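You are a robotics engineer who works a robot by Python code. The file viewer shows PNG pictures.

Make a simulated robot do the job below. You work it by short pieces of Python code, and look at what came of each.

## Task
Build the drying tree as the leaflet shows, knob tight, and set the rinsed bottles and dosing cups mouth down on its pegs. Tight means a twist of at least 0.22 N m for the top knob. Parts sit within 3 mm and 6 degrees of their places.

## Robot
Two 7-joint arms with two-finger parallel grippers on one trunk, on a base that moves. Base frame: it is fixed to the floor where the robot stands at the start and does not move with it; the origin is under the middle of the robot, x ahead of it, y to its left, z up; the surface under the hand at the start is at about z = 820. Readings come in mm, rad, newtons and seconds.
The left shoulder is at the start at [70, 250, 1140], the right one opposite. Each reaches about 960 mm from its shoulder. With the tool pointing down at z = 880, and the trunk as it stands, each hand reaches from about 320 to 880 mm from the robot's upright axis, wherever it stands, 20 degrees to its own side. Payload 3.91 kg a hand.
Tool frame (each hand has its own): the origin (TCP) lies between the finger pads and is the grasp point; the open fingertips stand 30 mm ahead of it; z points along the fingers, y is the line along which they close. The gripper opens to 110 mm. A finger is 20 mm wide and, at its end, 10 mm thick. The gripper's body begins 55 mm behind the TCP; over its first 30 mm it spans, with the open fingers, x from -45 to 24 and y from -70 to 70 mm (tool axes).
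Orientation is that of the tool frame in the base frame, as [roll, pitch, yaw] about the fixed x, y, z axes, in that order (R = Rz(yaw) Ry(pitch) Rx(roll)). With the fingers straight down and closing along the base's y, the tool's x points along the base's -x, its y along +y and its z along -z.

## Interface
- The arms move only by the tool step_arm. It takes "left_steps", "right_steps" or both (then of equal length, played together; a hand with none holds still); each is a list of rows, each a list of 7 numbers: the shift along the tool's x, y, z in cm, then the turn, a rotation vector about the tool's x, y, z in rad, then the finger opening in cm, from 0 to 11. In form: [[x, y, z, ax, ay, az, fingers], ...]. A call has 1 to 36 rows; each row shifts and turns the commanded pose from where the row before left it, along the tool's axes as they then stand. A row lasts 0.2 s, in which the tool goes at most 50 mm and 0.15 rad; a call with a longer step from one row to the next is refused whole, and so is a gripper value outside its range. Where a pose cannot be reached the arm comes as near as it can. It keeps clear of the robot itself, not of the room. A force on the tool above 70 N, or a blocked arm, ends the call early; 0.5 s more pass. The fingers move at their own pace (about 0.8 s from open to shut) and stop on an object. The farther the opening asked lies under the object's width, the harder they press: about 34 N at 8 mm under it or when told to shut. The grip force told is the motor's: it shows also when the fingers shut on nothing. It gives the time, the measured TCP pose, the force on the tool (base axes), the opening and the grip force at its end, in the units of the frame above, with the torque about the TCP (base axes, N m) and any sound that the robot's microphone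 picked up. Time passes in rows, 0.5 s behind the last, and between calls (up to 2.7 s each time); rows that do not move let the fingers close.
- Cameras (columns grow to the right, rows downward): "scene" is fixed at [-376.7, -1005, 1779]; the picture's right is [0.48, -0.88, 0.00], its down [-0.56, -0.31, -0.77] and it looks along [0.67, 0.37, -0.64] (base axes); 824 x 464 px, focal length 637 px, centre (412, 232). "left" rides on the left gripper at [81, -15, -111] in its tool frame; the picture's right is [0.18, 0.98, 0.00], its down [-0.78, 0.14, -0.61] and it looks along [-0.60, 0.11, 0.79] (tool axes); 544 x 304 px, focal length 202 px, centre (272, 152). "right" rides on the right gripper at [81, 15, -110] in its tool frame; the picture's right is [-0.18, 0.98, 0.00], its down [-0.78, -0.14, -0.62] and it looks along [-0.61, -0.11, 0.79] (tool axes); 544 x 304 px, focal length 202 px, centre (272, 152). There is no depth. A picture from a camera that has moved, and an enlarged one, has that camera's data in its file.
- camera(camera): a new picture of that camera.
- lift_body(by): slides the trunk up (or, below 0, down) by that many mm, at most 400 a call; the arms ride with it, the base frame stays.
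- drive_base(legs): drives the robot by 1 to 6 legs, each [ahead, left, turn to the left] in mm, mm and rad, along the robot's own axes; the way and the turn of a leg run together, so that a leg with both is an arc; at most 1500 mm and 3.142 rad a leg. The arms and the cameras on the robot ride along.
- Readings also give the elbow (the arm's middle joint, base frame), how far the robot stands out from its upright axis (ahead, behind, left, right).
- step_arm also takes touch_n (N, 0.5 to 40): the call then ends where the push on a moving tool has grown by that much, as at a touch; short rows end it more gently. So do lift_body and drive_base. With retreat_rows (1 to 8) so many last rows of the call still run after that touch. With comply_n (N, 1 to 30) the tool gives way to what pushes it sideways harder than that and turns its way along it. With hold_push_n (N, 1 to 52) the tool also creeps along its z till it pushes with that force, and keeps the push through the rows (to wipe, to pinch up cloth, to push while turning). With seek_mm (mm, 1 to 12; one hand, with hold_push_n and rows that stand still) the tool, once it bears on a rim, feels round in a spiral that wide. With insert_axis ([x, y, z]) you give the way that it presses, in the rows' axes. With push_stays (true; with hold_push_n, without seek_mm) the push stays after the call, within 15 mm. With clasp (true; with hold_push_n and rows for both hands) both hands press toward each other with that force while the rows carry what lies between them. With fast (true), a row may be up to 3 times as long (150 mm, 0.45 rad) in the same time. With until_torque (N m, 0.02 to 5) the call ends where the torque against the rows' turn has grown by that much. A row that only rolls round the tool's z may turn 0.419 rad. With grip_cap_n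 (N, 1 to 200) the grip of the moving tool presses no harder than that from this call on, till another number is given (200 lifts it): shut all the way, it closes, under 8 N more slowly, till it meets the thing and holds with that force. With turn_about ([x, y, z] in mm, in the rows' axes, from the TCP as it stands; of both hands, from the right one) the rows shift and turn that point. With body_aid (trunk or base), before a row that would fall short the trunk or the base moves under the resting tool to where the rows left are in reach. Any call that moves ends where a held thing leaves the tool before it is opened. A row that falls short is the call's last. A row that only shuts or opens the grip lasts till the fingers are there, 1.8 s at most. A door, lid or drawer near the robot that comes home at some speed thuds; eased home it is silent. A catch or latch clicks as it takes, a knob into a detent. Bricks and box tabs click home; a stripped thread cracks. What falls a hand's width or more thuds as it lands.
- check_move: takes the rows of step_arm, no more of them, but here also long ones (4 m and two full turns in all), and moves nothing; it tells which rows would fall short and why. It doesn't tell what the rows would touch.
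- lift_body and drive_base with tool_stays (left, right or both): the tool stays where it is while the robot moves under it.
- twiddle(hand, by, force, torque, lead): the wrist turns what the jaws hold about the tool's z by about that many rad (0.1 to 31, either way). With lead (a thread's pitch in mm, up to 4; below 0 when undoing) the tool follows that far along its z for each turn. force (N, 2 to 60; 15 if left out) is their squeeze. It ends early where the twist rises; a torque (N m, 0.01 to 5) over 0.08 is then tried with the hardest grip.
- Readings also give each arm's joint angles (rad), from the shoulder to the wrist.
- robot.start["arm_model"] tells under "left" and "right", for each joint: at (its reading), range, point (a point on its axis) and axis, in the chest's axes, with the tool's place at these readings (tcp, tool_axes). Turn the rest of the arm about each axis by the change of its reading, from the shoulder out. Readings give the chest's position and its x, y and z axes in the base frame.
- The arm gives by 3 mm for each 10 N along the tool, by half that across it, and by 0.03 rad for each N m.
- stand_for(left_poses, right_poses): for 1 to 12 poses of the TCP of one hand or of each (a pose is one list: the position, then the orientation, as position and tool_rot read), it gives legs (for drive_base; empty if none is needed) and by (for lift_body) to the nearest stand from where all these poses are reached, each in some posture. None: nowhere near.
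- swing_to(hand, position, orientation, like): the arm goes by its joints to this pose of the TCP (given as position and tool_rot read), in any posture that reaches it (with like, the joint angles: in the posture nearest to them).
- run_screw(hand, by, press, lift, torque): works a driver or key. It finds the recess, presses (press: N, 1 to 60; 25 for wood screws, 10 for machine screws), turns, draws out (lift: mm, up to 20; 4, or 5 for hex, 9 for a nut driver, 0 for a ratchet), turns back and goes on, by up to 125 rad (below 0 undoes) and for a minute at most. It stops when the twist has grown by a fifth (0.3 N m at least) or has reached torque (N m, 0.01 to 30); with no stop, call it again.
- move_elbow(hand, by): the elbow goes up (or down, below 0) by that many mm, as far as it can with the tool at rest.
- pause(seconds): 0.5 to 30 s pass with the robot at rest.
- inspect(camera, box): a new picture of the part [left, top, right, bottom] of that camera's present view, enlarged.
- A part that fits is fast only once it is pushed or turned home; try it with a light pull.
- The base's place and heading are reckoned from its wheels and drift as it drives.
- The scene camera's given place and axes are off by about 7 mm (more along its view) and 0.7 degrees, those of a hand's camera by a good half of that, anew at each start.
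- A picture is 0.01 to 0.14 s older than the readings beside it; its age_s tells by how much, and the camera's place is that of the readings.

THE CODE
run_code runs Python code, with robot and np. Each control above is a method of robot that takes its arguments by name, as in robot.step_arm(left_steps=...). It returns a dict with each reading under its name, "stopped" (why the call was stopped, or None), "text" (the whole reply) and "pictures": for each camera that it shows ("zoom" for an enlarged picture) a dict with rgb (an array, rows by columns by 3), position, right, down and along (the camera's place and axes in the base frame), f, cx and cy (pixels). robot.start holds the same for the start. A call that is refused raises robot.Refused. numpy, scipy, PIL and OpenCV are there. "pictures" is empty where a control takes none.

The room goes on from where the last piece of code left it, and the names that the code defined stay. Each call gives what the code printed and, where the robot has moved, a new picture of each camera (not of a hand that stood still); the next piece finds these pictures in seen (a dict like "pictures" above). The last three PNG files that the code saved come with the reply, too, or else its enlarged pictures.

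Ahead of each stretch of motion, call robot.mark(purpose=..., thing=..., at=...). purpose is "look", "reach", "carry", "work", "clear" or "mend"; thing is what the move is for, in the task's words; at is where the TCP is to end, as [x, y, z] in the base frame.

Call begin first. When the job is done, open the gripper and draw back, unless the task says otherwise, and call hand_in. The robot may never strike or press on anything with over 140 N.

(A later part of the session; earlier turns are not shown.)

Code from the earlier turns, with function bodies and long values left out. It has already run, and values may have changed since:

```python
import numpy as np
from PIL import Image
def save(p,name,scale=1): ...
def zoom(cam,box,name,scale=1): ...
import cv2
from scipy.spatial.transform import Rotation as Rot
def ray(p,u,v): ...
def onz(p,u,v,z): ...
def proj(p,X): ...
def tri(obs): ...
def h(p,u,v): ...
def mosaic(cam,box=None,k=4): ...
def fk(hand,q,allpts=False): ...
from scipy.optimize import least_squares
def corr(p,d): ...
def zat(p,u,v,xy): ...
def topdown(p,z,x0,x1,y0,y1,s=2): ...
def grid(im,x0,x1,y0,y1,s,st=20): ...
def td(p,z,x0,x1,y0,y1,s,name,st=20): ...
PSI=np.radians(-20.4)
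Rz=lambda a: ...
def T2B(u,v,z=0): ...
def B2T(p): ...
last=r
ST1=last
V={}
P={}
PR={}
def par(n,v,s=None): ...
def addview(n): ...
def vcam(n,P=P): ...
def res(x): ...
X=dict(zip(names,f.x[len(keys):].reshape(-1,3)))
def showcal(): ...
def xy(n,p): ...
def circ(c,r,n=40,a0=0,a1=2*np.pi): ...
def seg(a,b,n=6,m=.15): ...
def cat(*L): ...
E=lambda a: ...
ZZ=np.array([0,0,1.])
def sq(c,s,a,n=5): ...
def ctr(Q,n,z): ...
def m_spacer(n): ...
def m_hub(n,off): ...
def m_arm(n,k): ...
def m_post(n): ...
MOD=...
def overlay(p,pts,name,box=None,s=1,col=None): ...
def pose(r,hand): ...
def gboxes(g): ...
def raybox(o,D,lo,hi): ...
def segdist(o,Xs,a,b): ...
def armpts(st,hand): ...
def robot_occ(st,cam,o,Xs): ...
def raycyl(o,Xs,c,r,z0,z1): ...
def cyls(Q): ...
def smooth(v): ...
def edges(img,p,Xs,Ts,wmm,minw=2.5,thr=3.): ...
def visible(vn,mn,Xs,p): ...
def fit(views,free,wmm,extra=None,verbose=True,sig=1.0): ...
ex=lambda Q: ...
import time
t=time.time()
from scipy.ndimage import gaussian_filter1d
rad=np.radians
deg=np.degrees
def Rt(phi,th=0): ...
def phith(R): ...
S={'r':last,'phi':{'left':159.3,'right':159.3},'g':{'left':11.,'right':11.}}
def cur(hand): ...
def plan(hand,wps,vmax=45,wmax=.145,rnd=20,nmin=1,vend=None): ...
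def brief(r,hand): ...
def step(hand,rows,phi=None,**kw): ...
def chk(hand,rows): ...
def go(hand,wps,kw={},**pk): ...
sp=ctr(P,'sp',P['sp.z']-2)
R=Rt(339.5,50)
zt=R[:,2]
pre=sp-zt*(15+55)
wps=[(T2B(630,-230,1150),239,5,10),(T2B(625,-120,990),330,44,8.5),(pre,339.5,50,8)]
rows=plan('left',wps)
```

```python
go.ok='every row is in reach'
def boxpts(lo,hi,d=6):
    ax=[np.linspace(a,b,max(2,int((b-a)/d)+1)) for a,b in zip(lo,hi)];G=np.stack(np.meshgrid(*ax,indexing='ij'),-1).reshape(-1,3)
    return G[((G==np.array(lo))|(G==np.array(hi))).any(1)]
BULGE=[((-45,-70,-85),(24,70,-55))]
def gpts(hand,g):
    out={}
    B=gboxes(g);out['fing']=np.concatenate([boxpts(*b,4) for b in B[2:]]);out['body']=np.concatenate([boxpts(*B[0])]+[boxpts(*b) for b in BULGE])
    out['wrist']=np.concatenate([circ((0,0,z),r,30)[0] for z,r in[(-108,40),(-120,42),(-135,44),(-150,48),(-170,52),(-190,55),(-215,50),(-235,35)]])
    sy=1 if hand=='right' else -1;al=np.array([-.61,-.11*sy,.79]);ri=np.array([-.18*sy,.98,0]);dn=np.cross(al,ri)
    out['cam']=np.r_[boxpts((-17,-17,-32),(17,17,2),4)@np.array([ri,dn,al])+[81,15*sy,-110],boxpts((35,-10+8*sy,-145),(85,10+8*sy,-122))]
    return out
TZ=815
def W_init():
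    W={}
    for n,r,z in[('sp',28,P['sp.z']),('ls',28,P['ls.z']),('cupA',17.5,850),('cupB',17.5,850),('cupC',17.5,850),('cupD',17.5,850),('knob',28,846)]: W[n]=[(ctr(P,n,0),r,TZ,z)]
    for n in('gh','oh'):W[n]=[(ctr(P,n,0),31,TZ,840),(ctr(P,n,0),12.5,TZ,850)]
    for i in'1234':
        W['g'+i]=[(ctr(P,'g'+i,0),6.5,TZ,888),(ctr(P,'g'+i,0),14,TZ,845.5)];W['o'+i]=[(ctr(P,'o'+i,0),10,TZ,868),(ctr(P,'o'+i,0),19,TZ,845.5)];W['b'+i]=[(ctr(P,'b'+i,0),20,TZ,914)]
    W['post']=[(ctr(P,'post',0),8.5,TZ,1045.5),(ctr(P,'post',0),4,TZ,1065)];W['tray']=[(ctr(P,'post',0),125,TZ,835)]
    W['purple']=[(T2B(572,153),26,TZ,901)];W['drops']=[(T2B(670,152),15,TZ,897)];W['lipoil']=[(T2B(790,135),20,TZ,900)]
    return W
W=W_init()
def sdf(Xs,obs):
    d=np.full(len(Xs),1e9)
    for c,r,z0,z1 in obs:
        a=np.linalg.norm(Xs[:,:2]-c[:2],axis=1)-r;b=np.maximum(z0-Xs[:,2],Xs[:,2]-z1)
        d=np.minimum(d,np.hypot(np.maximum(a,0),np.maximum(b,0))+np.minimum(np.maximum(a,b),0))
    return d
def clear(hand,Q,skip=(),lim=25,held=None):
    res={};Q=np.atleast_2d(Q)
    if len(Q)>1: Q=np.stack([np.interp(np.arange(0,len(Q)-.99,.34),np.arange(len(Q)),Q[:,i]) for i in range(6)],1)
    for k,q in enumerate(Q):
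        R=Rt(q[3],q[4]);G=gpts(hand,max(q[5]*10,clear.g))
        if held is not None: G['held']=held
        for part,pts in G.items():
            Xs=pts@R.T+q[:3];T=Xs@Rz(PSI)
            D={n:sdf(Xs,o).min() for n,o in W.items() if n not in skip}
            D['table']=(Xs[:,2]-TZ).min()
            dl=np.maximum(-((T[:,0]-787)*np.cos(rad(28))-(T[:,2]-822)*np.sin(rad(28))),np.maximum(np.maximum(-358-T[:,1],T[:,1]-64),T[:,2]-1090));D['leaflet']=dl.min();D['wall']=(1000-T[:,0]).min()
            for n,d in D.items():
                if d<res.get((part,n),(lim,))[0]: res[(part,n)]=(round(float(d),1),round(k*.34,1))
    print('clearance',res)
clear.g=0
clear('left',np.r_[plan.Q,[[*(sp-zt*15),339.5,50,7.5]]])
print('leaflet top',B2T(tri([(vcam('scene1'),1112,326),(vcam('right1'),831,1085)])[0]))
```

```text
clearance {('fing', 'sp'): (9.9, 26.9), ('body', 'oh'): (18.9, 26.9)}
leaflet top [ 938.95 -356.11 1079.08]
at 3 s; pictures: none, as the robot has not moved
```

```python
robot.mark(purpose='reach',thing='short spacer',at=list(sp-zt*15))
r=go('left',wps);print(r['left_joint angles'],r['left_elbow'],r['chest position'],'aim',pre)
def look(name,cam,mods,box=None,k=4):
    V[name]=dict(cam=cam,pic=mosaic(cam,box,k),old=False,st=S['r'],mods=list(mods),cyls=None);addview(name);return V[name]['pic']
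p=look('L2','left',['sp','ls','oh','gh','tray','cupA'],[60,0,500,200]);save(p,'a.png')
p=look('S2','scene',[],[250,60,450,260],6);save(p,'b.png')
```

```text
left t 9.3 pos [ 596.9 -336.3  903. ] phi/th -20.3 50.0 F [-0.3, -0.1, 0.0] T [0.01, 0.04, 0.03] gap 79.8 0.1 stopped: None
    left joints allow a turn about the tool's z of: [5.236, -1.745]
[1.583, 0.801, -1.957, 2.288, -2.723, 1.354, 1.768] [548.0, 59.4, 1136.1] [27.1, -306.7, 1138.0] aim [ 600.15 -337.29  898.43]
at 9 s; pictures: scene, left, a.png, b.png
```

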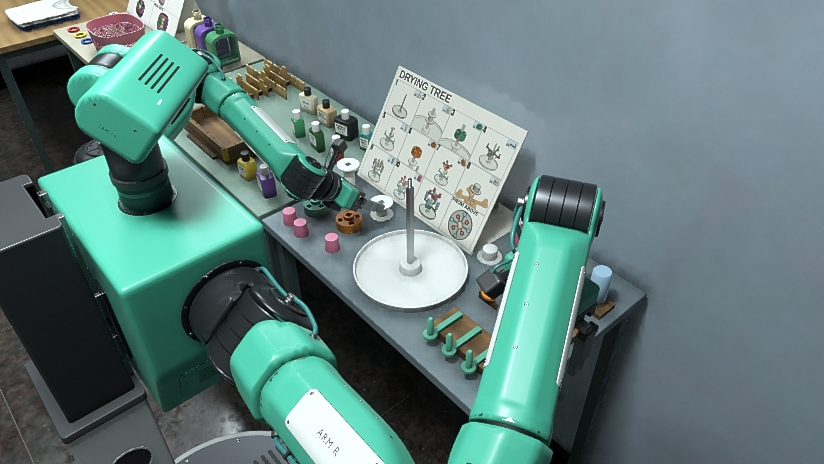

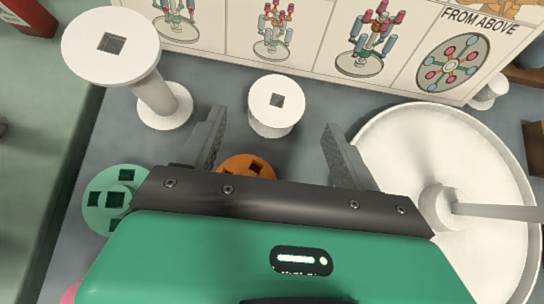

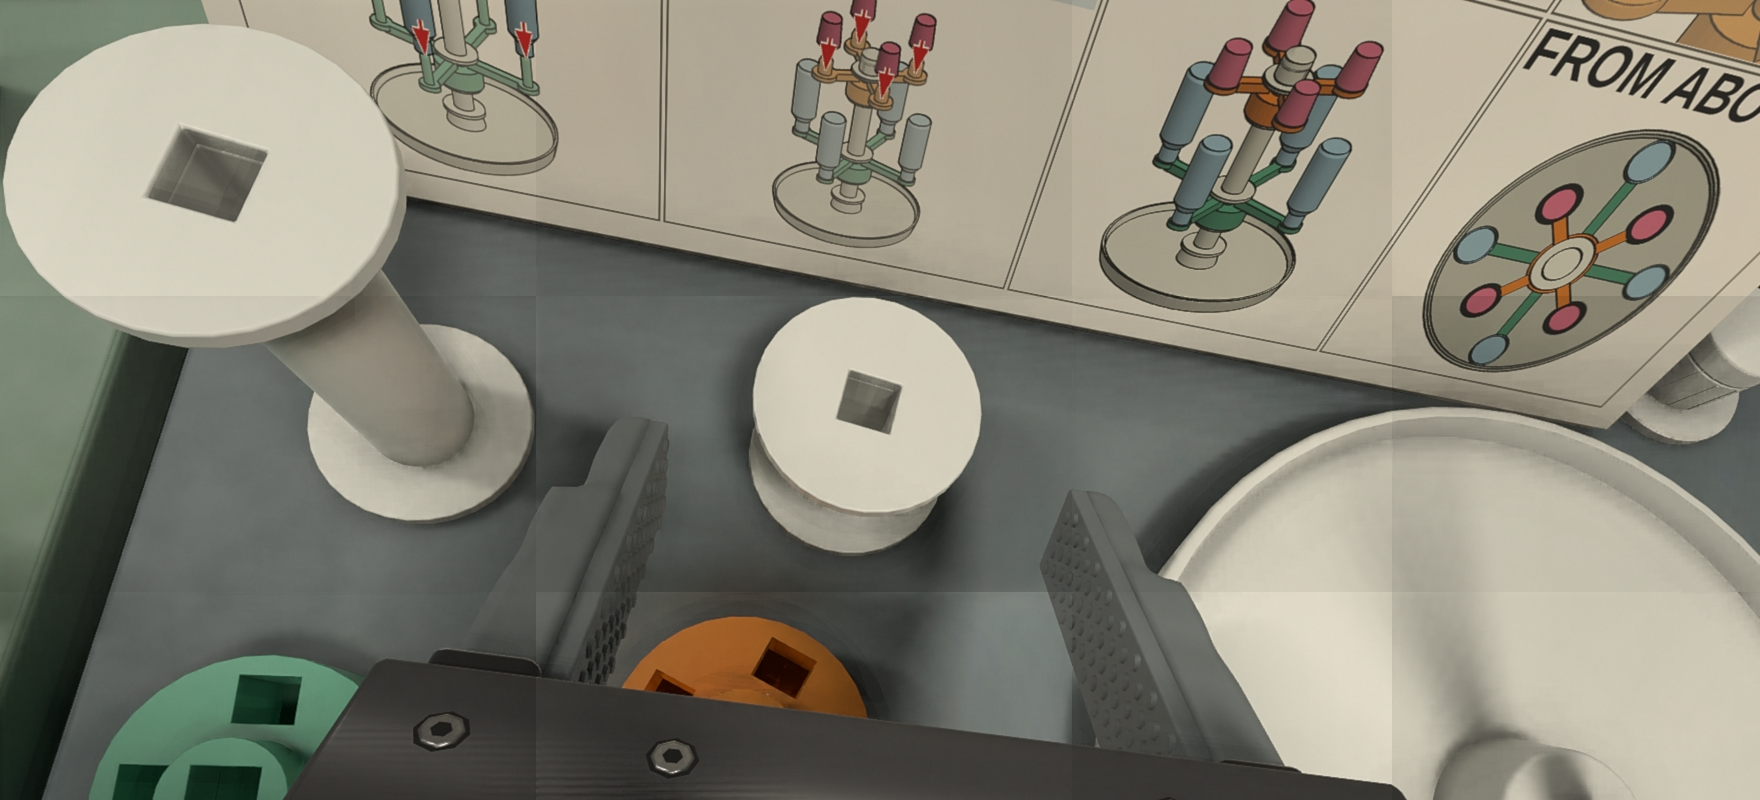

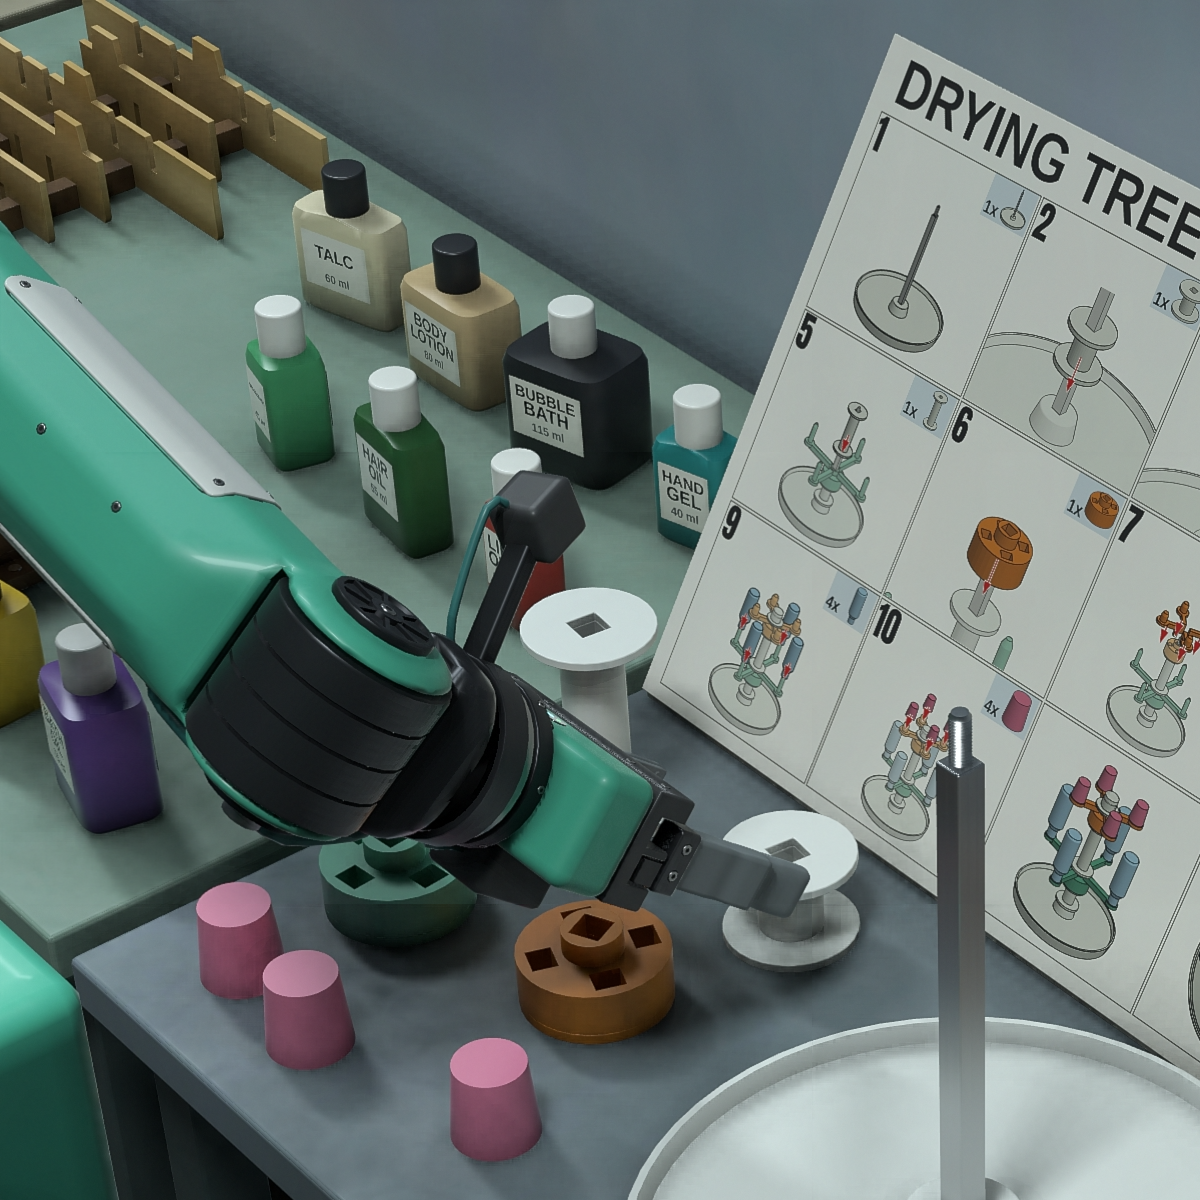

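```python
def camtool(p,st,hand):
    t,R=pose(st,hand);return R.T@(np.array(p['position'])-t),R.T@np.array([p['right'],p['down'],p['along']]).T
for vn in('left0','left1','L2'): a,b=camtool(V[vn]['pic'],V[vn]['st'],'left');print(vn,a,b.T.round(4).tolist())
a,b=camtool(S['r']['pictures']['left'],S['r'],'left');print('step',a)
for vn in('right0','right1'): a,b=camtool(V[vn]['pic'],V[vn]['st'],'right');print(vn,a,b.T.round(4).tolist())
print(S['r']['text'])
vk=lambda vn:[f'{vn}.{i}' for i in range(6)]
old={k:PR.pop(k) for k in vk('L2')}
for w in(6,3,1.2): fit(['L2'],vk('L2'),w)
print([P[k] for k in vk('L2')]);PR.update(old)
VW=['scene0','scene1','left0','left1','right0','right1','L2']
for w in(1.2,1): fit(VW,list(P),w,ex)
showcal();print({k:round(float(v)*(57.3 if k.endswith('.a') else 1),2) for k,v in P.items() if not k[-1].isdigit()})
for vn in VW[2:]:print(vn,np.array([P[k] for k in vk(vn)])*[1,1,1,57.3,57.3,57.3])
p=vcam('S2');t,R=pose(S['r'],'left');G=gpts('left',80)
def boxedges(lo,hi):
    L=[]
    for ax in range(3):
        for i in(0,1):
            for j in(0,1):
                a=np.array(lo,float);o=[k for k in range(3) if k!=ax];a[o[0]]=(lo,hi)[i][o[0]];a[o[1]]=(lo,hi)[j][o[1]];b=a.copy();b[ax]=hi[ax];L.append(seg(a,b,int((hi[ax]-lo[ax])/2)+2,0)[0])
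    return np.concatenate(L)
overlay(p,[proj(p,np.concatenate([boxedges(*b) for b in gboxes(80)[2:4]+gboxes(80)[5:7]])@R.T+t),proj(p,boxedges(*BULGE[0])@R.T+t),proj(p,G['cam']@R.T+t)],'a.png',box=[350,420,880,980],s=2.4)
```

```text
left0 [  82.39  -13.98 -110.81] [[0.1795, 0.9837, -0.0002], [-0.7748, 0.1412, -0.6161], [-0.606, 0.1108, 0.7877]]
left1 [  81.18  -15.63 -110.98] [[0.18, 0.9836, 0.0008], [-0.775, 0.1423, -0.6157], [-0.6057, 0.1102, 0.7881]]
L2 [  80.18  -13.2  -109.36] [[0.1754, 0.9846, -0.0006], [-0.7759, 0.1378, -0.6156], [-0.6059, 0.1085, 0.7881]]
Traceback (most recent call last):
  File "code18", line 5, in <module>
    a,b=camtool(S['r']['pictures']['left'],S['r'],'left');print('step',a)
                ~~~~~~~~~~~~~~~~~~^^^^^^^^
KeyError: 'left'
at 9 s; pictures: none, as the robot has not moved
```

```python
print(S['r']['pictures'].keys(),seen['left']['position'],V['L2']['pic']['position'])
for vn in('right0','right1'): a,b=camtool(V[vn]['pic'],V[vn]['st'],'right');print(vn,a,b.T.round(4).tolist())
print(S['r']['text'])
def addview(n):
    if V[n]['cam']!='scene':
        for i in range(6): par(f'{n}.{i}',0,(.7,.002)[i//3])
for n in V:
    if V[n]['cam']!='scene':
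        for i in range(6): PR[f'{n}.{i}']=(0,(.7,.002)[i//3])
vk=lambda vn:[f'{vn}.{i}' for i in range(6)]
old={k:PR.pop(k) for k in vk('L2')}
for w in(6,3,1.2): fit(['L2'],vk('L2'),w)
print([P[k] for k in vk('L2')]);PR.update(old)
VW=['scene0','scene1','left0','left1','right0','right1','L2']
for w in(1.2,1): fit(VW,list(P),w,ex)
def showP(): print({k:round(float(v)*(57.3 if k.endswith('.a') else 1),2) for k,v in P.items() if not k[-1].isdigit()})
showcal();showP()
for vn in VW[2:]:print(vn,np.array([P[k] for k in vk(vn)])*[1,1,1,57.3,57.3,57.3])
p=vcam('S2');t,R=pose(S['r'],'left');G=gpts('left',80)
def boxedges(lo,hi):
    L=[]
    for ax in range(3):
        for i in(0,1):
            for j in(0,1):
                a=np.array(lo,float);o=[k for k in range(3) if k!=ax];a[o[0]]=(lo,hi)[i][o[0]];a[o[1]]=(lo,hi)[j][o[1]];b=a.copy();b[ax]=hi[ax];L.append(seg(a,b,int((hi[ax]-lo[ax])/2)+2,0)[0])
    return np.concatenate(L)
overlay(p,[proj(p,np.concatenate([boxedges(*b) for b in gboxes(80)[2:4]+gboxes(80)[5:7]])@R.T+t),proj(p,boxedges(*BULGE[0])@R.T+t),proj(p,G['cam']@R.T+t)],'a.png',box=[350,420,880,980],s=2.4)
```

```text
dict_keys([]) [ 571.2 -312.7 1034.7] [ 571.2 -312.7 1034.7]
right0 [  80.51   12.42 -110.89] [[-0.1783, 0.984, 0.0016], [-0.7749, -0.1393, -0.6164], [-0.6062, -0.1112, 0.7874]]
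right1 [  80.92   12.74 -110.63] [[-0.1774, 0.9841, -0.0014], [-0.7756, -0.1407, -0.6153], [-0.6057, -0.1081, 0.7882]]
clock: 9.3
left_position: [596.9, -336.3, 903.0]
left_tool_rot: [3.141, -0.873, -0.353]
left_contact_force: [-0.3, -0.1, 0.0]
left_torque: [0.01, 0.04, 0.03]
left_finger_gap: 79.8
left_gripper_force: 0.1
left_joint angles: [1.583, 0.801, -1.957, 2.288, -2.723, 1.354, 1.768]
left_elbow: [548.0, 59.4, 1136.1]
right_position: [174.8, -883.5, 1160.5]
right_tool_rot: [3.141, -0.002, 2.78]
right_contact_force: [-0.4, -0.2, -0.9]
right_torque: [-0.02, -0.01, 0.03]
right_finger_gap: 109.5
right_gripper_force: 0.2
right_joint angles: [0.684, 1.777, -0.159, 2.096, -1.14, 1.936, -2.623]
right_elbow: [-170.4, -919.2, 1213.4]
left joints allow a turn about the tool's z of: [5.236, -1.745]
trunk travel left (down, up): [-575.0, 365.0]
robot x, y, heading: [27.9, -305.7, -0.361]
stands out: [577.0, 290.0, 602.0, 722.0]
chest position: [27.1, -306.7, 1138.0]
chest axes: [[0.9356, -0.353, -0.0026], [0.353, 0.9356, 0.0009], [0.0021, -0.0017, 1.0]]
L2 152 med|r| 0.50; 
L2 160 med|r| 0.33; 
L2 166 med|r| 0.33; 
[np.float64(-3.919435939145346), np.float64(0.7465861174652781), np.float64(0.337304554242639), np.float64(-0.0009513674263656466), np.float64(0.0020312226427480324), np.float64(-0.0006190962584800019)]
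scene0 837 med|r| 0.11; scene1 750 med|r| 0.10; left0 481 med|r| 0.11; left1 1035 med|r| 0.11; right0 703 med|r| 0.10; right1 411 med|r| 0.10; L2 166 med|r| 0.21; 
scene0 840 med|r| 0.11; scene1 749 med|r| 0.10; left0 481 med|r| 0.12; left1 1023 med|r| 0.11; right0 691 med|r| 0.10; right1 407 med|r| 0.10; L2 162 med|r| 0.22; 
scene [-8.14  5.73 -2.77 -0.13  0.3   0.52]
left [-5.46 -0.16 -1.03 -0.04  0.31  0.14]
right [ 2.8  -0.77  3.26  0.23  0.06 -0.37]
odo 1.9243596191106278 0.3838794741943254 -0.00523682752100452
{'sp.x': 650.22, 'sp.y': -357.74, 'ls.x': 682.04, 'ls.y': -247.66, 'gh.x': 592.02, 'gh.y': -206.78, 'oh.x': 578.13, 'oh.y': -310.65, 'cupA.x': 490.78, 'cupA.y': -320.95, 'cupB.x': 501.2, 'cupB.y': -227.03, 'cupC.x': 524.09, 'cupC.y': -178.08, 'cupD.x': 706.66, 'cupD.y': -687.08, 'knob.x': 630.3, 'knob.y': -648.47, 'g1.x': 345.77, 'g1.y': -644.04, 'g2.x': 327.25, 'g2.y': -692.59, 'g3.x': 308.82, 'g3.y': -741.17, 'g4.x': 290.38, 'g4.y': -789.75, 'o1.x': 502.47, 'o1.y': -703.55, 'o2.x': 484.06, 'o2.y': -752.13, 'o3.x': 465.6, 'o3.y': -800.71, 'o4.x': 447.17, 'o4.y': -849.27, 'b1.x': 658.38, 'b1.y': -728.59, 'b4.x': 594.63, 'b4.y': -896.75, 'b2.x': 637.13, 'b2.y': -784.7, 'b3.x': 615.85, 'b3.y': -840.73, 'tray.x': 504.69, 'tray.y': -515.26, 'post.x': 504.74, 'post.y': -515.43, 'sp.a': -27.56, 'ls.a': -26.84, 'gh.a': -15.59, 'oh.a': 3.14, 'post.a': -20.36, 'g1.a': -20.75, 'g2.a': -20.78, 'g3.a': -20.78, 'g4.a': -20.78, 'o1.a': -20.74, 'o2.a': -20.79, 'o3.a': -20.75, 'o4.a': -20.78, 'sp.z': 856.04, 'ls.z': 910.91, 'gh.z': 850.4, 'oh.z': 850.42, 'cup.z': 850.63, 'knob.z': 844.3, 'knob.zf': 819.73, 'g.z': 845.83, 'o.z': 845.78, 'b.z': 914.21, 'tray.z': 835.37, 'post.z': 1045.43, 'post.zs': 1064.65, 'post.zb': 846.3, 'r.fl': 27.85, 'r.hub': 30.89, 'r.boss': 12.3, 'h.boss':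 10.15, 's.hole': 13.31, 's.sock': 12.42, 'r.sock': 19.93, 'r.cup': 14.52, 'r.knob': 15.0, 'r.gd': 13.73, 'r.od': 18.8, 'w.bar': 11.61, 'l.g': 82.68, 'l.o': 54.84, 'h.gp': 42.18, 'h.op': 22.19, 'r.gt': 3.49, 'r.ot': 7.61, 'r.bt': 17.17, 'r.tray': 124.2, 's.post': 11.38, 'r.stud': 3.79}
left0 [-0.23 -0.15 -0.02  0.03 -0.03  0.03]
left1 [ 0.19 -0.01 -0.06 -0.02  0.07  0.04]
right0 [ 0.26 -0.12  0.25  0.06  0.02 -0.03]
right1 [-0.04  0.06  0.01  0.   -0.01 -0.06]
L2 [-0.4   0.15 -0.01 -0.02  0.04 -0.04]
at 9 s; pictures: a.png
```

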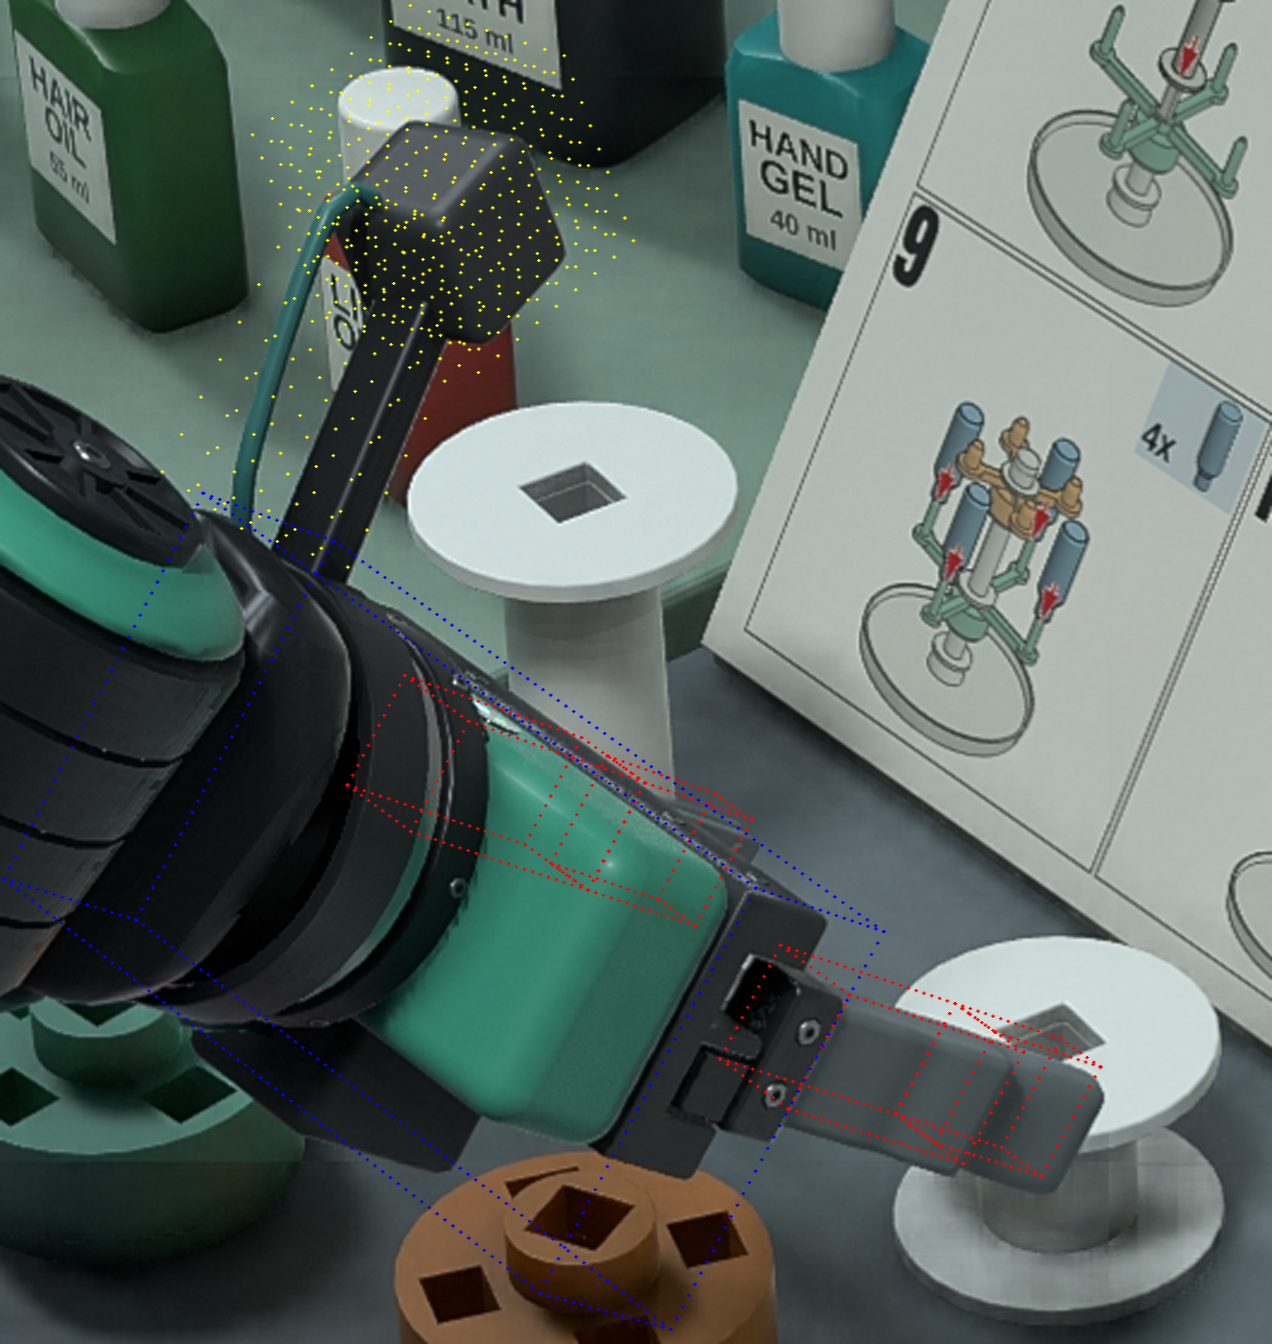

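```python
BULGE=[((-45,-28,-118),(24,28,-66)),((-24,-70,-85),(24,70,-55))]
MT={}
for hand,vs,t0 in(('left',('left0','left1','L2'),(81,-14.7,-110.7)),('right',('right0','right1'),(81,14,-110.3))):
    B=np.mean([camtool(V[v]['pic'],V[v]['st'],hand)[1] for v in vs],0);U,_,Vt=np.linalg.svd(B);MT[hand]=(np.array(t0,float),U@Vt)
def mount(hand):
    t,B=MT[hand];d=np.array([P[f'{hand}.{i}'] for i in range(6)]);return t+B@d[:3],B@Rot.from_rotvec(d[3:]).as_matrix()
def vtool(vn):
    """tool pose in the world model, as the hand's camera saw it"""
    p=vcam(vn);t,B=mount(V[vn]['cam']);R=np.array([p['right'],p['down'],p['along']]).T@B.T;return p['position']-R@t,R
t,R=vtool('L2');print(t,phith(R),mount('left')[0])
sp=ctr(P,'sp',P['sp.z']-2);print('spacer in tool',R.T@(sp-t))
tgt=sp-R[:,2]*15;p0=cur('left')[0];aim=p0+(tgt-t)
robot.mark(purpose='reach',thing='short spacer',at=list(aim))
ph,th=cur('left')[2:]
r=go('left',[(aim,ph,th,7.2)],vmax=22);print('aim',aim)
p=look('L3','left',['sp','ls','tray'],[60,0,500,200])
def locate(vn,ws=(5,2.5,1.2),extra_free=()):
    for w in ws: fit([vn],vk(vn)+list(extra_free),w,verbose=(w==ws[-1]))
    print(vn,np.array([P[k] for k in vk(vn)])*[1,1,1,57.3,57.3,57.3])
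def show(vn,name,mods=None,box=None,s=1):
    p=vcam(vn);return overlay(p,[proj(p,np.concatenate([MOD[m](P)[0] for m in (mods or V[vn]['mods'])]))],name,box,s)
locate('L3');t,R=vtool('L3');print('spacer in tool',R.T@(sp-t));show('L3','a.png');
```

```text
[ 596.8  -337.4   901.42] (np.float64(-20.35509333431762), np.float64(50.018732707475834)) [  80.78  -20.21 -111.41]
spacer in tool [ 0.41  0.52 74.24]
left t 10.6 pos [ 643.5 -351.7  861.9] phi/th -20.3 50.0 F [-0.5, -0.1, -1.1] T [0.02, -0.04, 0.01] gap 72.8 0.0 stopped: None
    left joints allow a turn about the tool's z of: [5.236, -1.571]
aim [ 639.54 -352.65  865.25]
L3 82 med|r| 0.41; 
L3 [ 0.27  0.35 -1.1  -0.03  0.03 -0.01]
spacer in tool [-0.38  2.11 12.95]
at 11 s; pictures: scene, left, a.png
```

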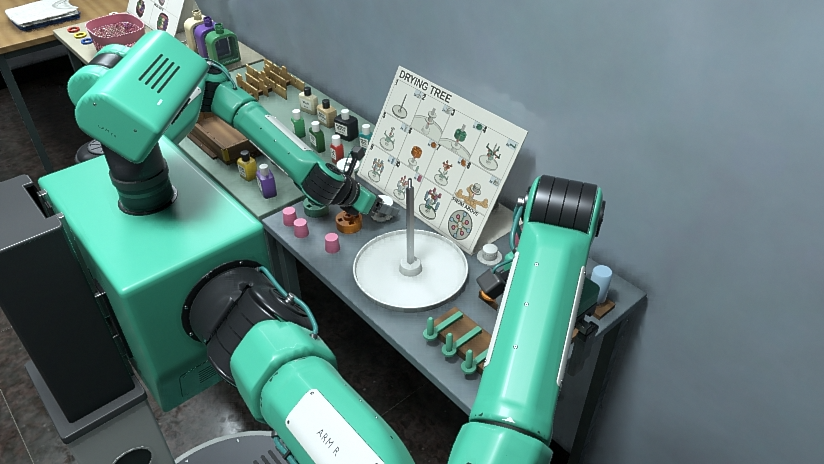

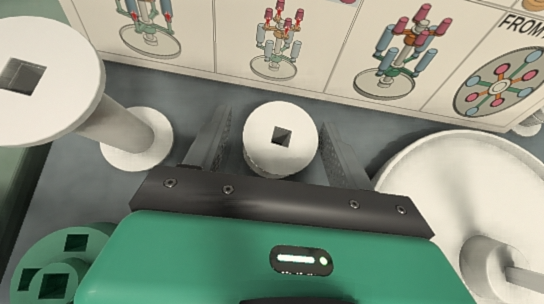

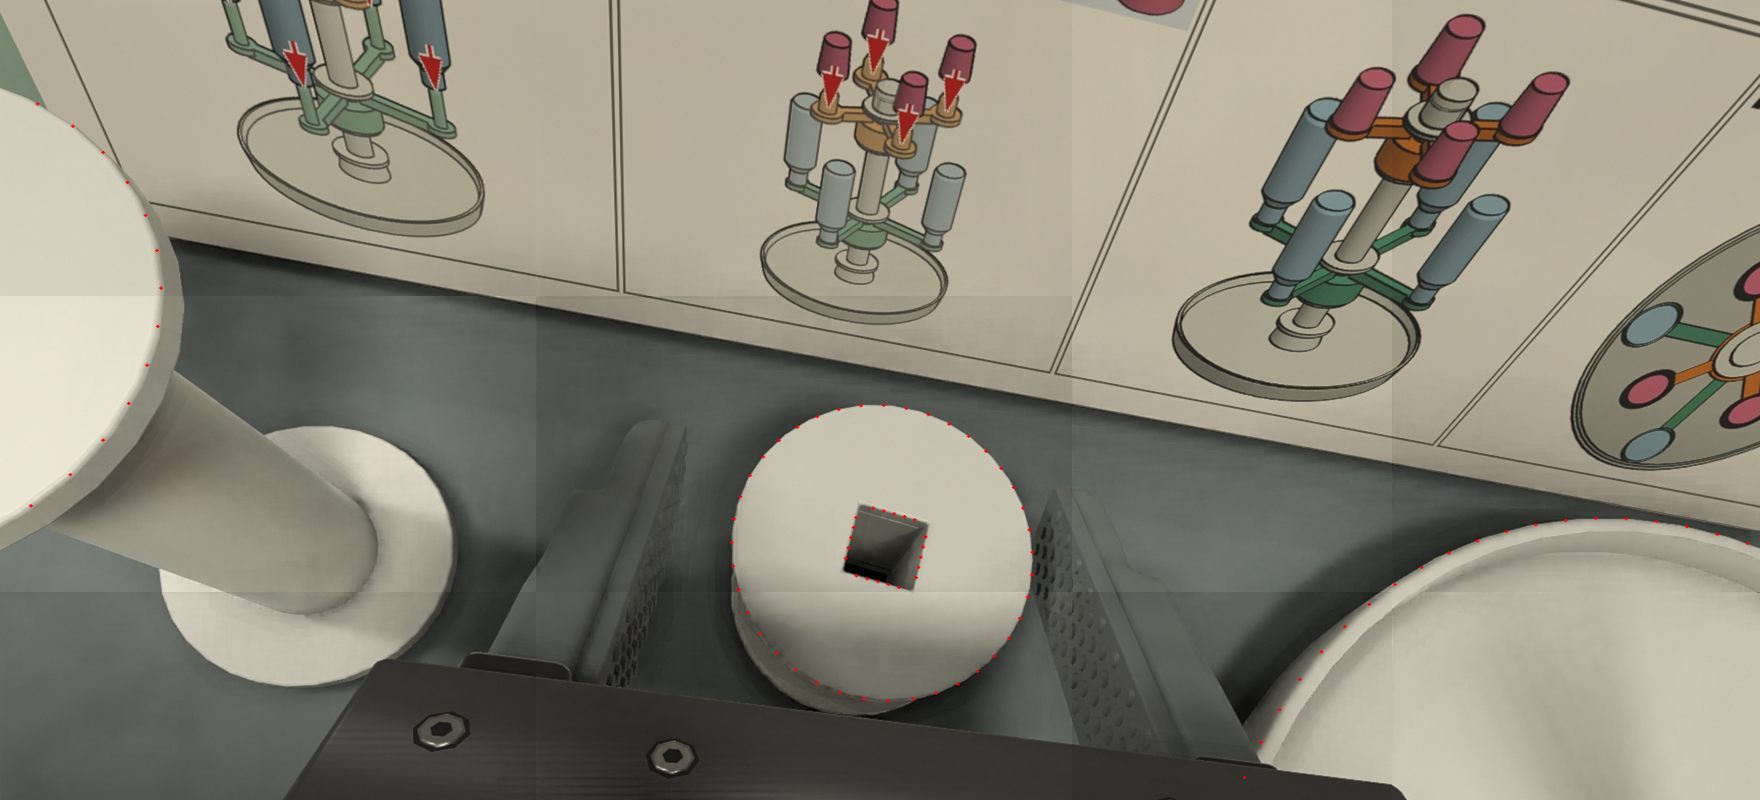

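```python
def toolcam(hand,pic):
    t,B=mount(hand);q=dict(pic);q['position']=t;q['right'],q['down'],q['along']=B.T;return q
def planeview(p,o,ea,eb,a0,a1,b0,b1,s):
    A,B_=np.meshgrid(a0+(np.arange(int((a1-a0)*s))+.5)/s,b0+(np.arange(int((b1-b0)*s))+.5)/s)
    uv=(proj(p,np.array(o)+A[...,None]*np.array(ea)+B_[...,None]*np.array(eb))-.5).astype(np.float32)
    return cv2.remap(np.asarray(p['rgb']).astype(np.uint8),uv[...,0],uv[...,1],cv2.INTER_CUBIC)
ims=[]
for hand in('left','right'):
    q=toolcam(hand,mosaic(hand,[90,90,460,250],4))
    im=planeview(q,(24,0,0),(0,1,0),(0,0,-1),-70,70,48,80,10);g=cv2.cvtColor(im,cv2.COLOR_RGB2GRAY).astype(np.float32)
    im2=planeview(q,(10,0,0),(0,1,0),(0,0,-1),-70,70,-35,5,10)
    for I in(im2,im):
        I[:]=np.clip(255*(I/255.)**.7,0,255)
        for y in range(-70,71,10): cv2.line(I,(700+y*10,0),(700+y*10,12),(255,255,0),1);cv2.putText(I,str(y),(690+y*10,26),0,.4,(255,255,0))
        ims.append(I)
Image.fromarray(np.concatenate(ims)).save('a.png')
```

```text
at 11 s; pictures: a.png
```

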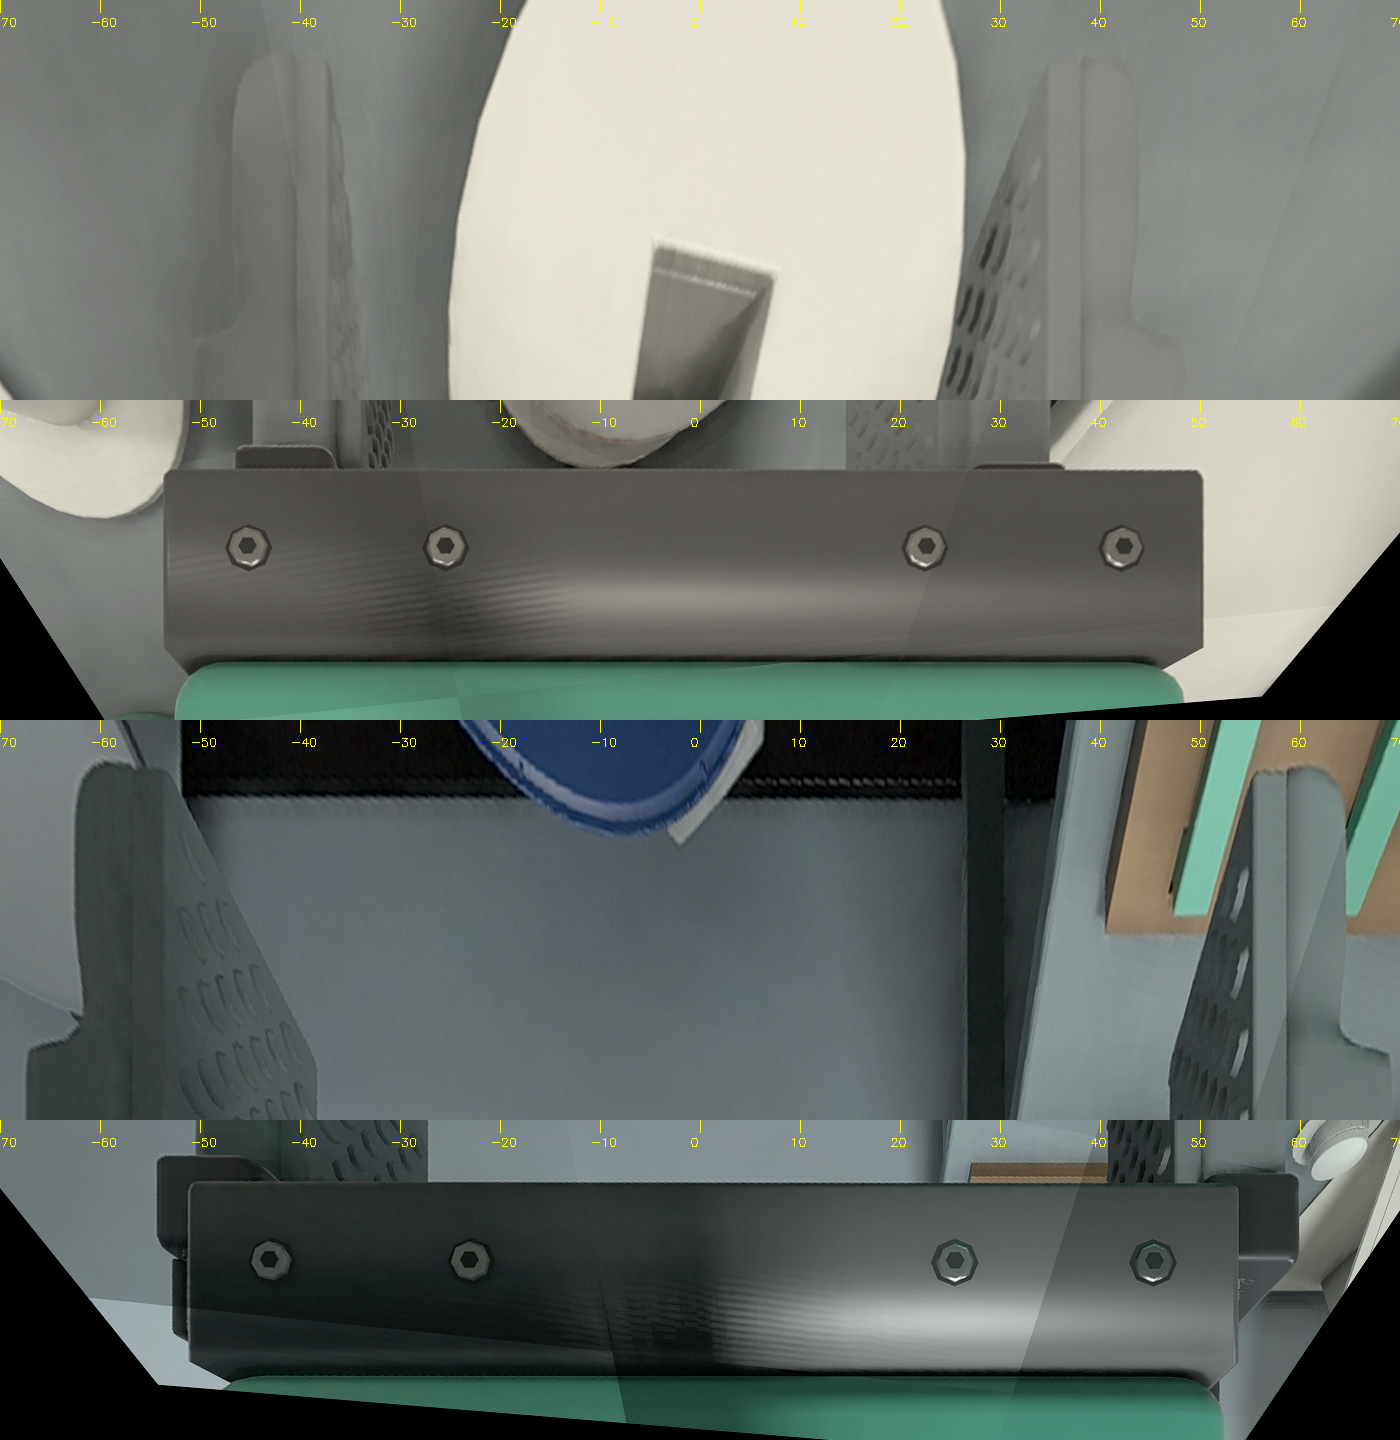

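```python
MOUNT={h_:mount(h_) for h_ in('left','right')}
MOUNT['left']=(MOUNT['left'][0]+[0,1.35,0],MOUNT['left'][1]);MOUNT['right']=(MOUNT['right'][0]+[-.3,-1.05,-.3],MOUNT['right'][1])
def mount(hand): return MOUNT[hand]
BEL={'right':pose(S['r'],'right')}
def believe(vn): BEL[V[vn]['cam']]=vtool(vn);t,R=BEL[V[vn]['cam']];print('tool seen at',t,np.round(phith(R),2),'minus reading',t-pose(S['r'],V[vn]['cam'])[0])
def cur(hand):
    p,R=BEL[hand];ph,th=phith(R);ph+=360*np.round((S['phi'][hand]-ph)/360);return p.copy(),R,ph,th
def integ(p,R,rows):
    for w in rows: p=p+R@np.array(w[:3])*10;R=R@Rot.from_rotvec(w[3:6]).as_matrix()
    return p,R
def step(hand,rows,phi=None,**kw):
    before=pose(S['r'],hand);r=robot.step_arm(**{hand+'_steps':rows},**kw);S['r']=r;S['g'][hand]=rows[-1][6]
    if phi is not None: S['phi'][hand]=phi
    p,R=BEL[hand];a,Ra=pose(r,hand)
    if r['stopped'] or any(k in kw for k in('hold_push_n','comply_n')): BEL[hand]=(p+a-before[0],Ra@before[1].T@R)
    else: BEL[hand]=integ(p,R,rows)
    brief(r,hand);print('    believed',BEL[hand][0],'minus reading',BEL[hand][0]-a);return r
believe('L3');t,R=BEL['left'];d=R.T@(sp-t);print(d)
rows=[[0,d[1]/10,0,0,0,0,6.4],[0,0,0,0,0,0,5.0]]
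r=step('left',rows)
p=look('L4','left',['sp','ls','tray'],[60,0,500,200]);save(p,'a.png')
```

```text
tool seen at [ 642.34 -351.14  862.65] [-20.29  50.03] minus reading [-1.16  0.56  0.75]
[-0.38  3.46 12.95]
left t 11.4 pos [ 640.4 -356.6  862.2] phi/th -20.3 49.9 F [0.7, -0.8, 2.6] T [0.06, -0.01, 0.0] gap 54.6 17.1 stopped: None
    left joints allow a turn about the tool's z of: [5.236, -1.571]
    believed [ 641.14 -354.38  862.65] minus reading [0.74 2.22 0.45]
at 11 s; pictures: scene, left, a.png
```

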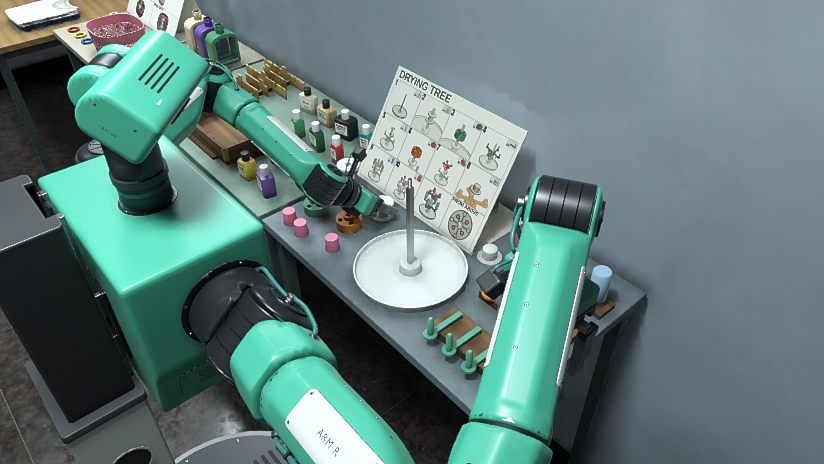

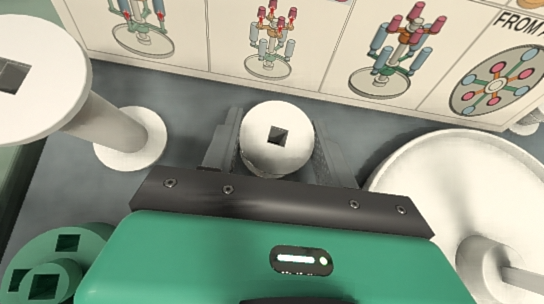

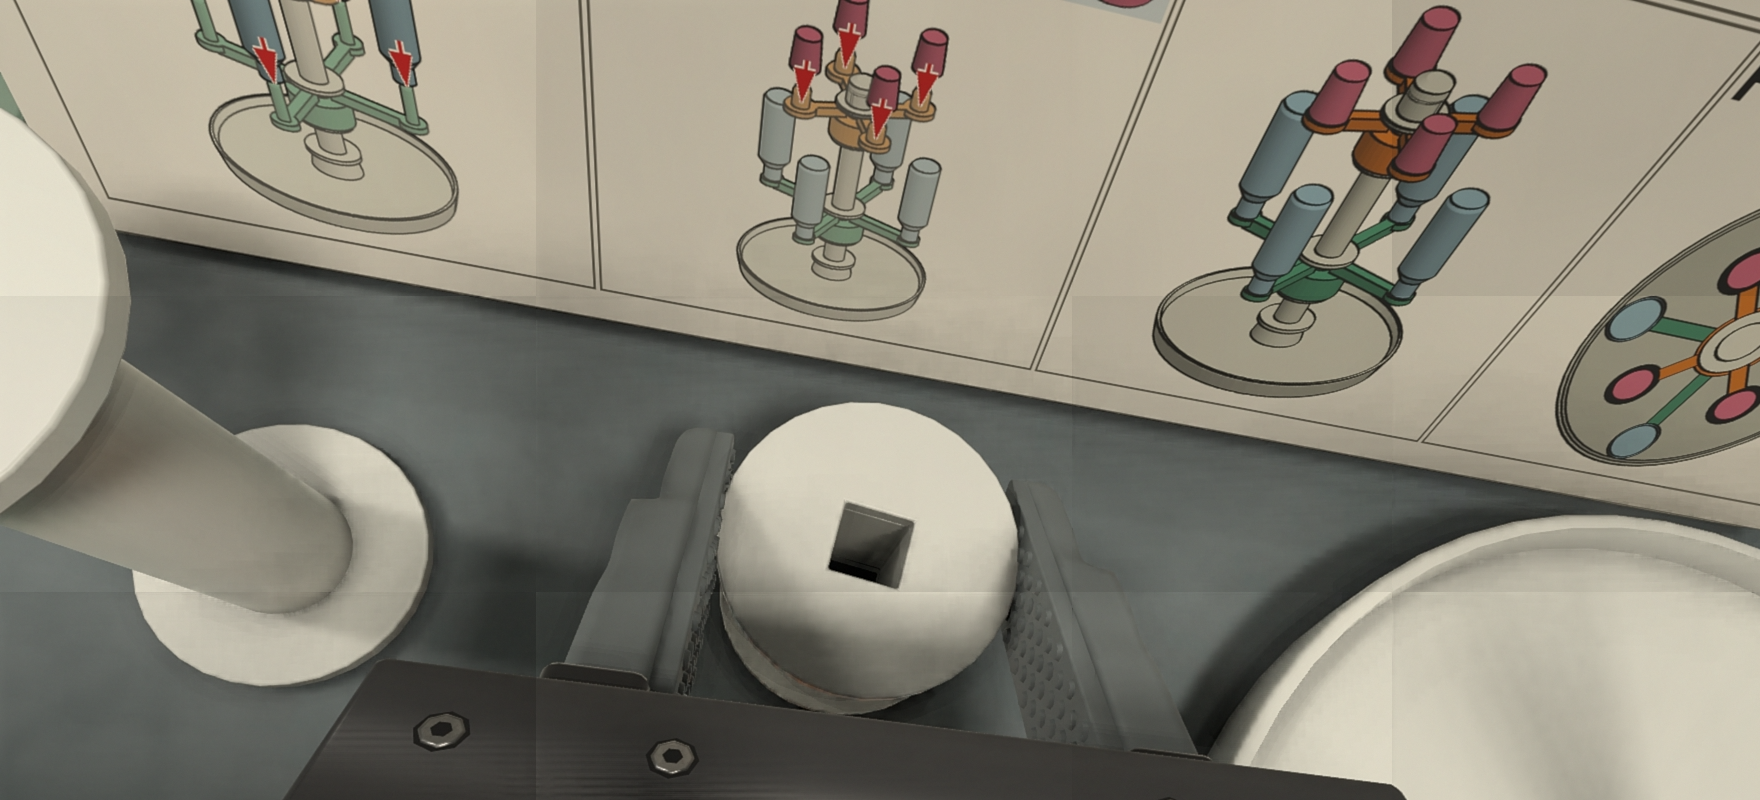

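```python
O=np.zeros(3)
def L_spacer(hh): return cat(circ(O,P['r.fl'],60),sq(O,P['s.hole'],0,8),circ((0,0,-hh+4),P['r.fl'],60))
def C_spacer(hh): return [(O,P['r.fl']-.1,-4,-.3),(O,13,-hh+4,-4)]
def L_hub(off):
    b=-ZZ*P['h.boss']
    return cat(sq(O,P['s.hole'],0,8),circ(O,P['r.boss'],30),circ(b,P['r.hub'],60),*[sq(b+P['r.sock']*E(off+k*np.pi/2),P['s.sock'],off,6) for k in range(4)])
C_hub=[(O,P['r.boss']+.1,-P['h.boss'],-.8)]
def fitpose(obs,Lm,Cl,t,R,ws=(3,1.5,.8),sig=(5,5,5,.01,.01,.1),verbose=True,png=None):
    """obs: list of (view, camera in the frame of t,R, function giving world points for the occlusion test)"""
    t0,R0=t.copy(),R.copy();x=np.zeros(6);Xl,Tl=Lm
    T=lambda x:(t0+R0@x[:3],R0@Rot.from_rotvec(x[3:]).as_matrix())
    for w in ws:
        t,R=T(x);data=[]
        for vn,p,occ in obs:
            Xs=Xl@R.T+t;vis=~occ(Xs);ol=R.T@(p['position']-t)
            for c,r_,z0,z1 in Cl: vis&=~raycyl(ol,Xl,np.array(c),r_,z0,z1)
            e,n,ok=edges(smooth(V[vn]),p,Xs,Tl@R.T,w);ok&=vis;data.append((p,ok,e[ok],n[ok]))
        def res(x,split=False):
            t,R=T(x);r=[((proj(p,Xl[ok]@R.T+t)-e)*n).sum(1) for p,ok,e,n in data]
            if split: return r
            r=np.concatenate(r);return np.r_[np.sign(r)*np.sqrt(np.log1p(r*r))*.7,x/np.array(sig)]
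        x=least_squares(res,x,x_scale='jac').x
    t,R=T(x)
    if verbose: print('fitpose change',x*[1,1,1,57.3,57.3,57.3],[(len(r),round(float(np.median(np.abs(r))),2)) for r in res(x,True) if len(r)])
    if png:
        ims=[]
        for (vn,p,occ),(p_,ok,e,n) in zip(obs,data):
            uv=proj(p,Xl@R.T+t);c=(uv.min(0)+uv.max(0))/2;hw=(uv.max(0)-uv.min(0)).max()*.8
            im=overlay(p,[uv[ok],uv[~ok]],None,[c[0]-hw,c[1]-hw,c[0]+hw,c[1]+hw],400/hw);pad=np.zeros((810,810,3),np.uint8);im=im[:810,:810];pad[:im.shape[0],:im.shape[1]]=im;ims.append(pad)
        Image.fromarray(np.concatenate(ims,1)).save(png)
    return t,R
def inhand(vn,Lm,Cl,t,R,**k):
    hand=V[vn]['cam'];p=toolcam(hand,V[vn]['pic']);g=V[vn]['st'][hand+'_finger_gap']
    def occ(Xs):
        o=np.zeros(len(Xs),bool)
        for lo,hi in gboxes(g): o|=raybox(p['position'],Xs-p['position'],np.array(lo)-.7,np.array(hi)+.7)
        return o
    return fitpose([(vn,p,occ)],Lm,Cl,t,R,**k)
def ypr(R): return np.round(Rot.from_matrix(R).as_euler('xyz',degrees=True),2)
V['L4']['mods']=['ls','tray'];locate('L4');t,R=vtool('L4');print(t,BEL['left'][0])
Lm,Cl=L_spacer(40),C_spacer(40)
H=inhand('L4',Lm,Cl,R.T@(ctr(P,'sp',P['sp.z'])-t),R.T@Rz(P['sp.a']),png='a.png');print(H[0],'world',R@H[0]+t,ypr(R@H[1]))
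def toolfor(H,pos,yaw,g):
    """tool waypoint that puts the held part upright at pos with that yaw (deg)"""
    R=Rz(rad(yaw))@H[1].T;ph,th=phith(R);ph+=360*np.round((toolfor.near-ph)/360);R2=Rt(ph,th)
    return (np.array(pos)-R2@H[0],ph,th,g)
toolfor.near=257
hov=toolfor(H,ctr(P,'post',P['post.zs']+40+7),deg(P['post.a'])-90,5.0);print(hov)
p0,R0,ph,th=cur('left')
wps=[(p0+T2B(-6,0,45),ph,th,5),(hov[0]+T2B(15,65,14),hov[1]+18,hov[2],5),hov]
rows=plan('left',wps);print(len(rows),chk('left',rows))
def heldpts(H,cyl): return np.concatenate([circ((c[0],c[1],z),r_,24)[0] for c,r_,z0,z1 in cyl for z in np.linspace(z0,z1,max(2,int((z1-z0)/6)+1))])@H[1].T+H[0]
clear('left',plan.Q,skip=['sp'],held=heldpts(H,[(O,28,-40,0)]))
```

```text
L4 28 med|r| 0.51; 
L4 [ 0.51 -0.37 -0.32 -0.01  0.06  0.06]
[ 641.1  -355.84  862.36] [ 641.14 -354.38  862.65]
fitpose change [ 0.59 -2.02  0.24  0.01  0.13 -0.76] [(95, 0.26)]
[ 1.45  0.71 11.22] world [ 649.8  -359.81  856.27] [  0.01   0.13 -28.32]
(array([ 507.48, -506.25, 1117.71]), np.float64(257.5889018752612), np.float64(50.22803915334007), 5.0)
13 every row is in reach
clearance {('fing', 'table'): (20.7, 0.0), ('body', 'oh'): (20.6, 0.0), ('held', 'table'): (1.4, 0.0), ('held', 'leaflet'): (19.6, 0.0), ('held', 'oh'): (25.0, 1.0), ('held', 'post'): (12.1, 11.6)}
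at 11 s; pictures: scene, a.png
```

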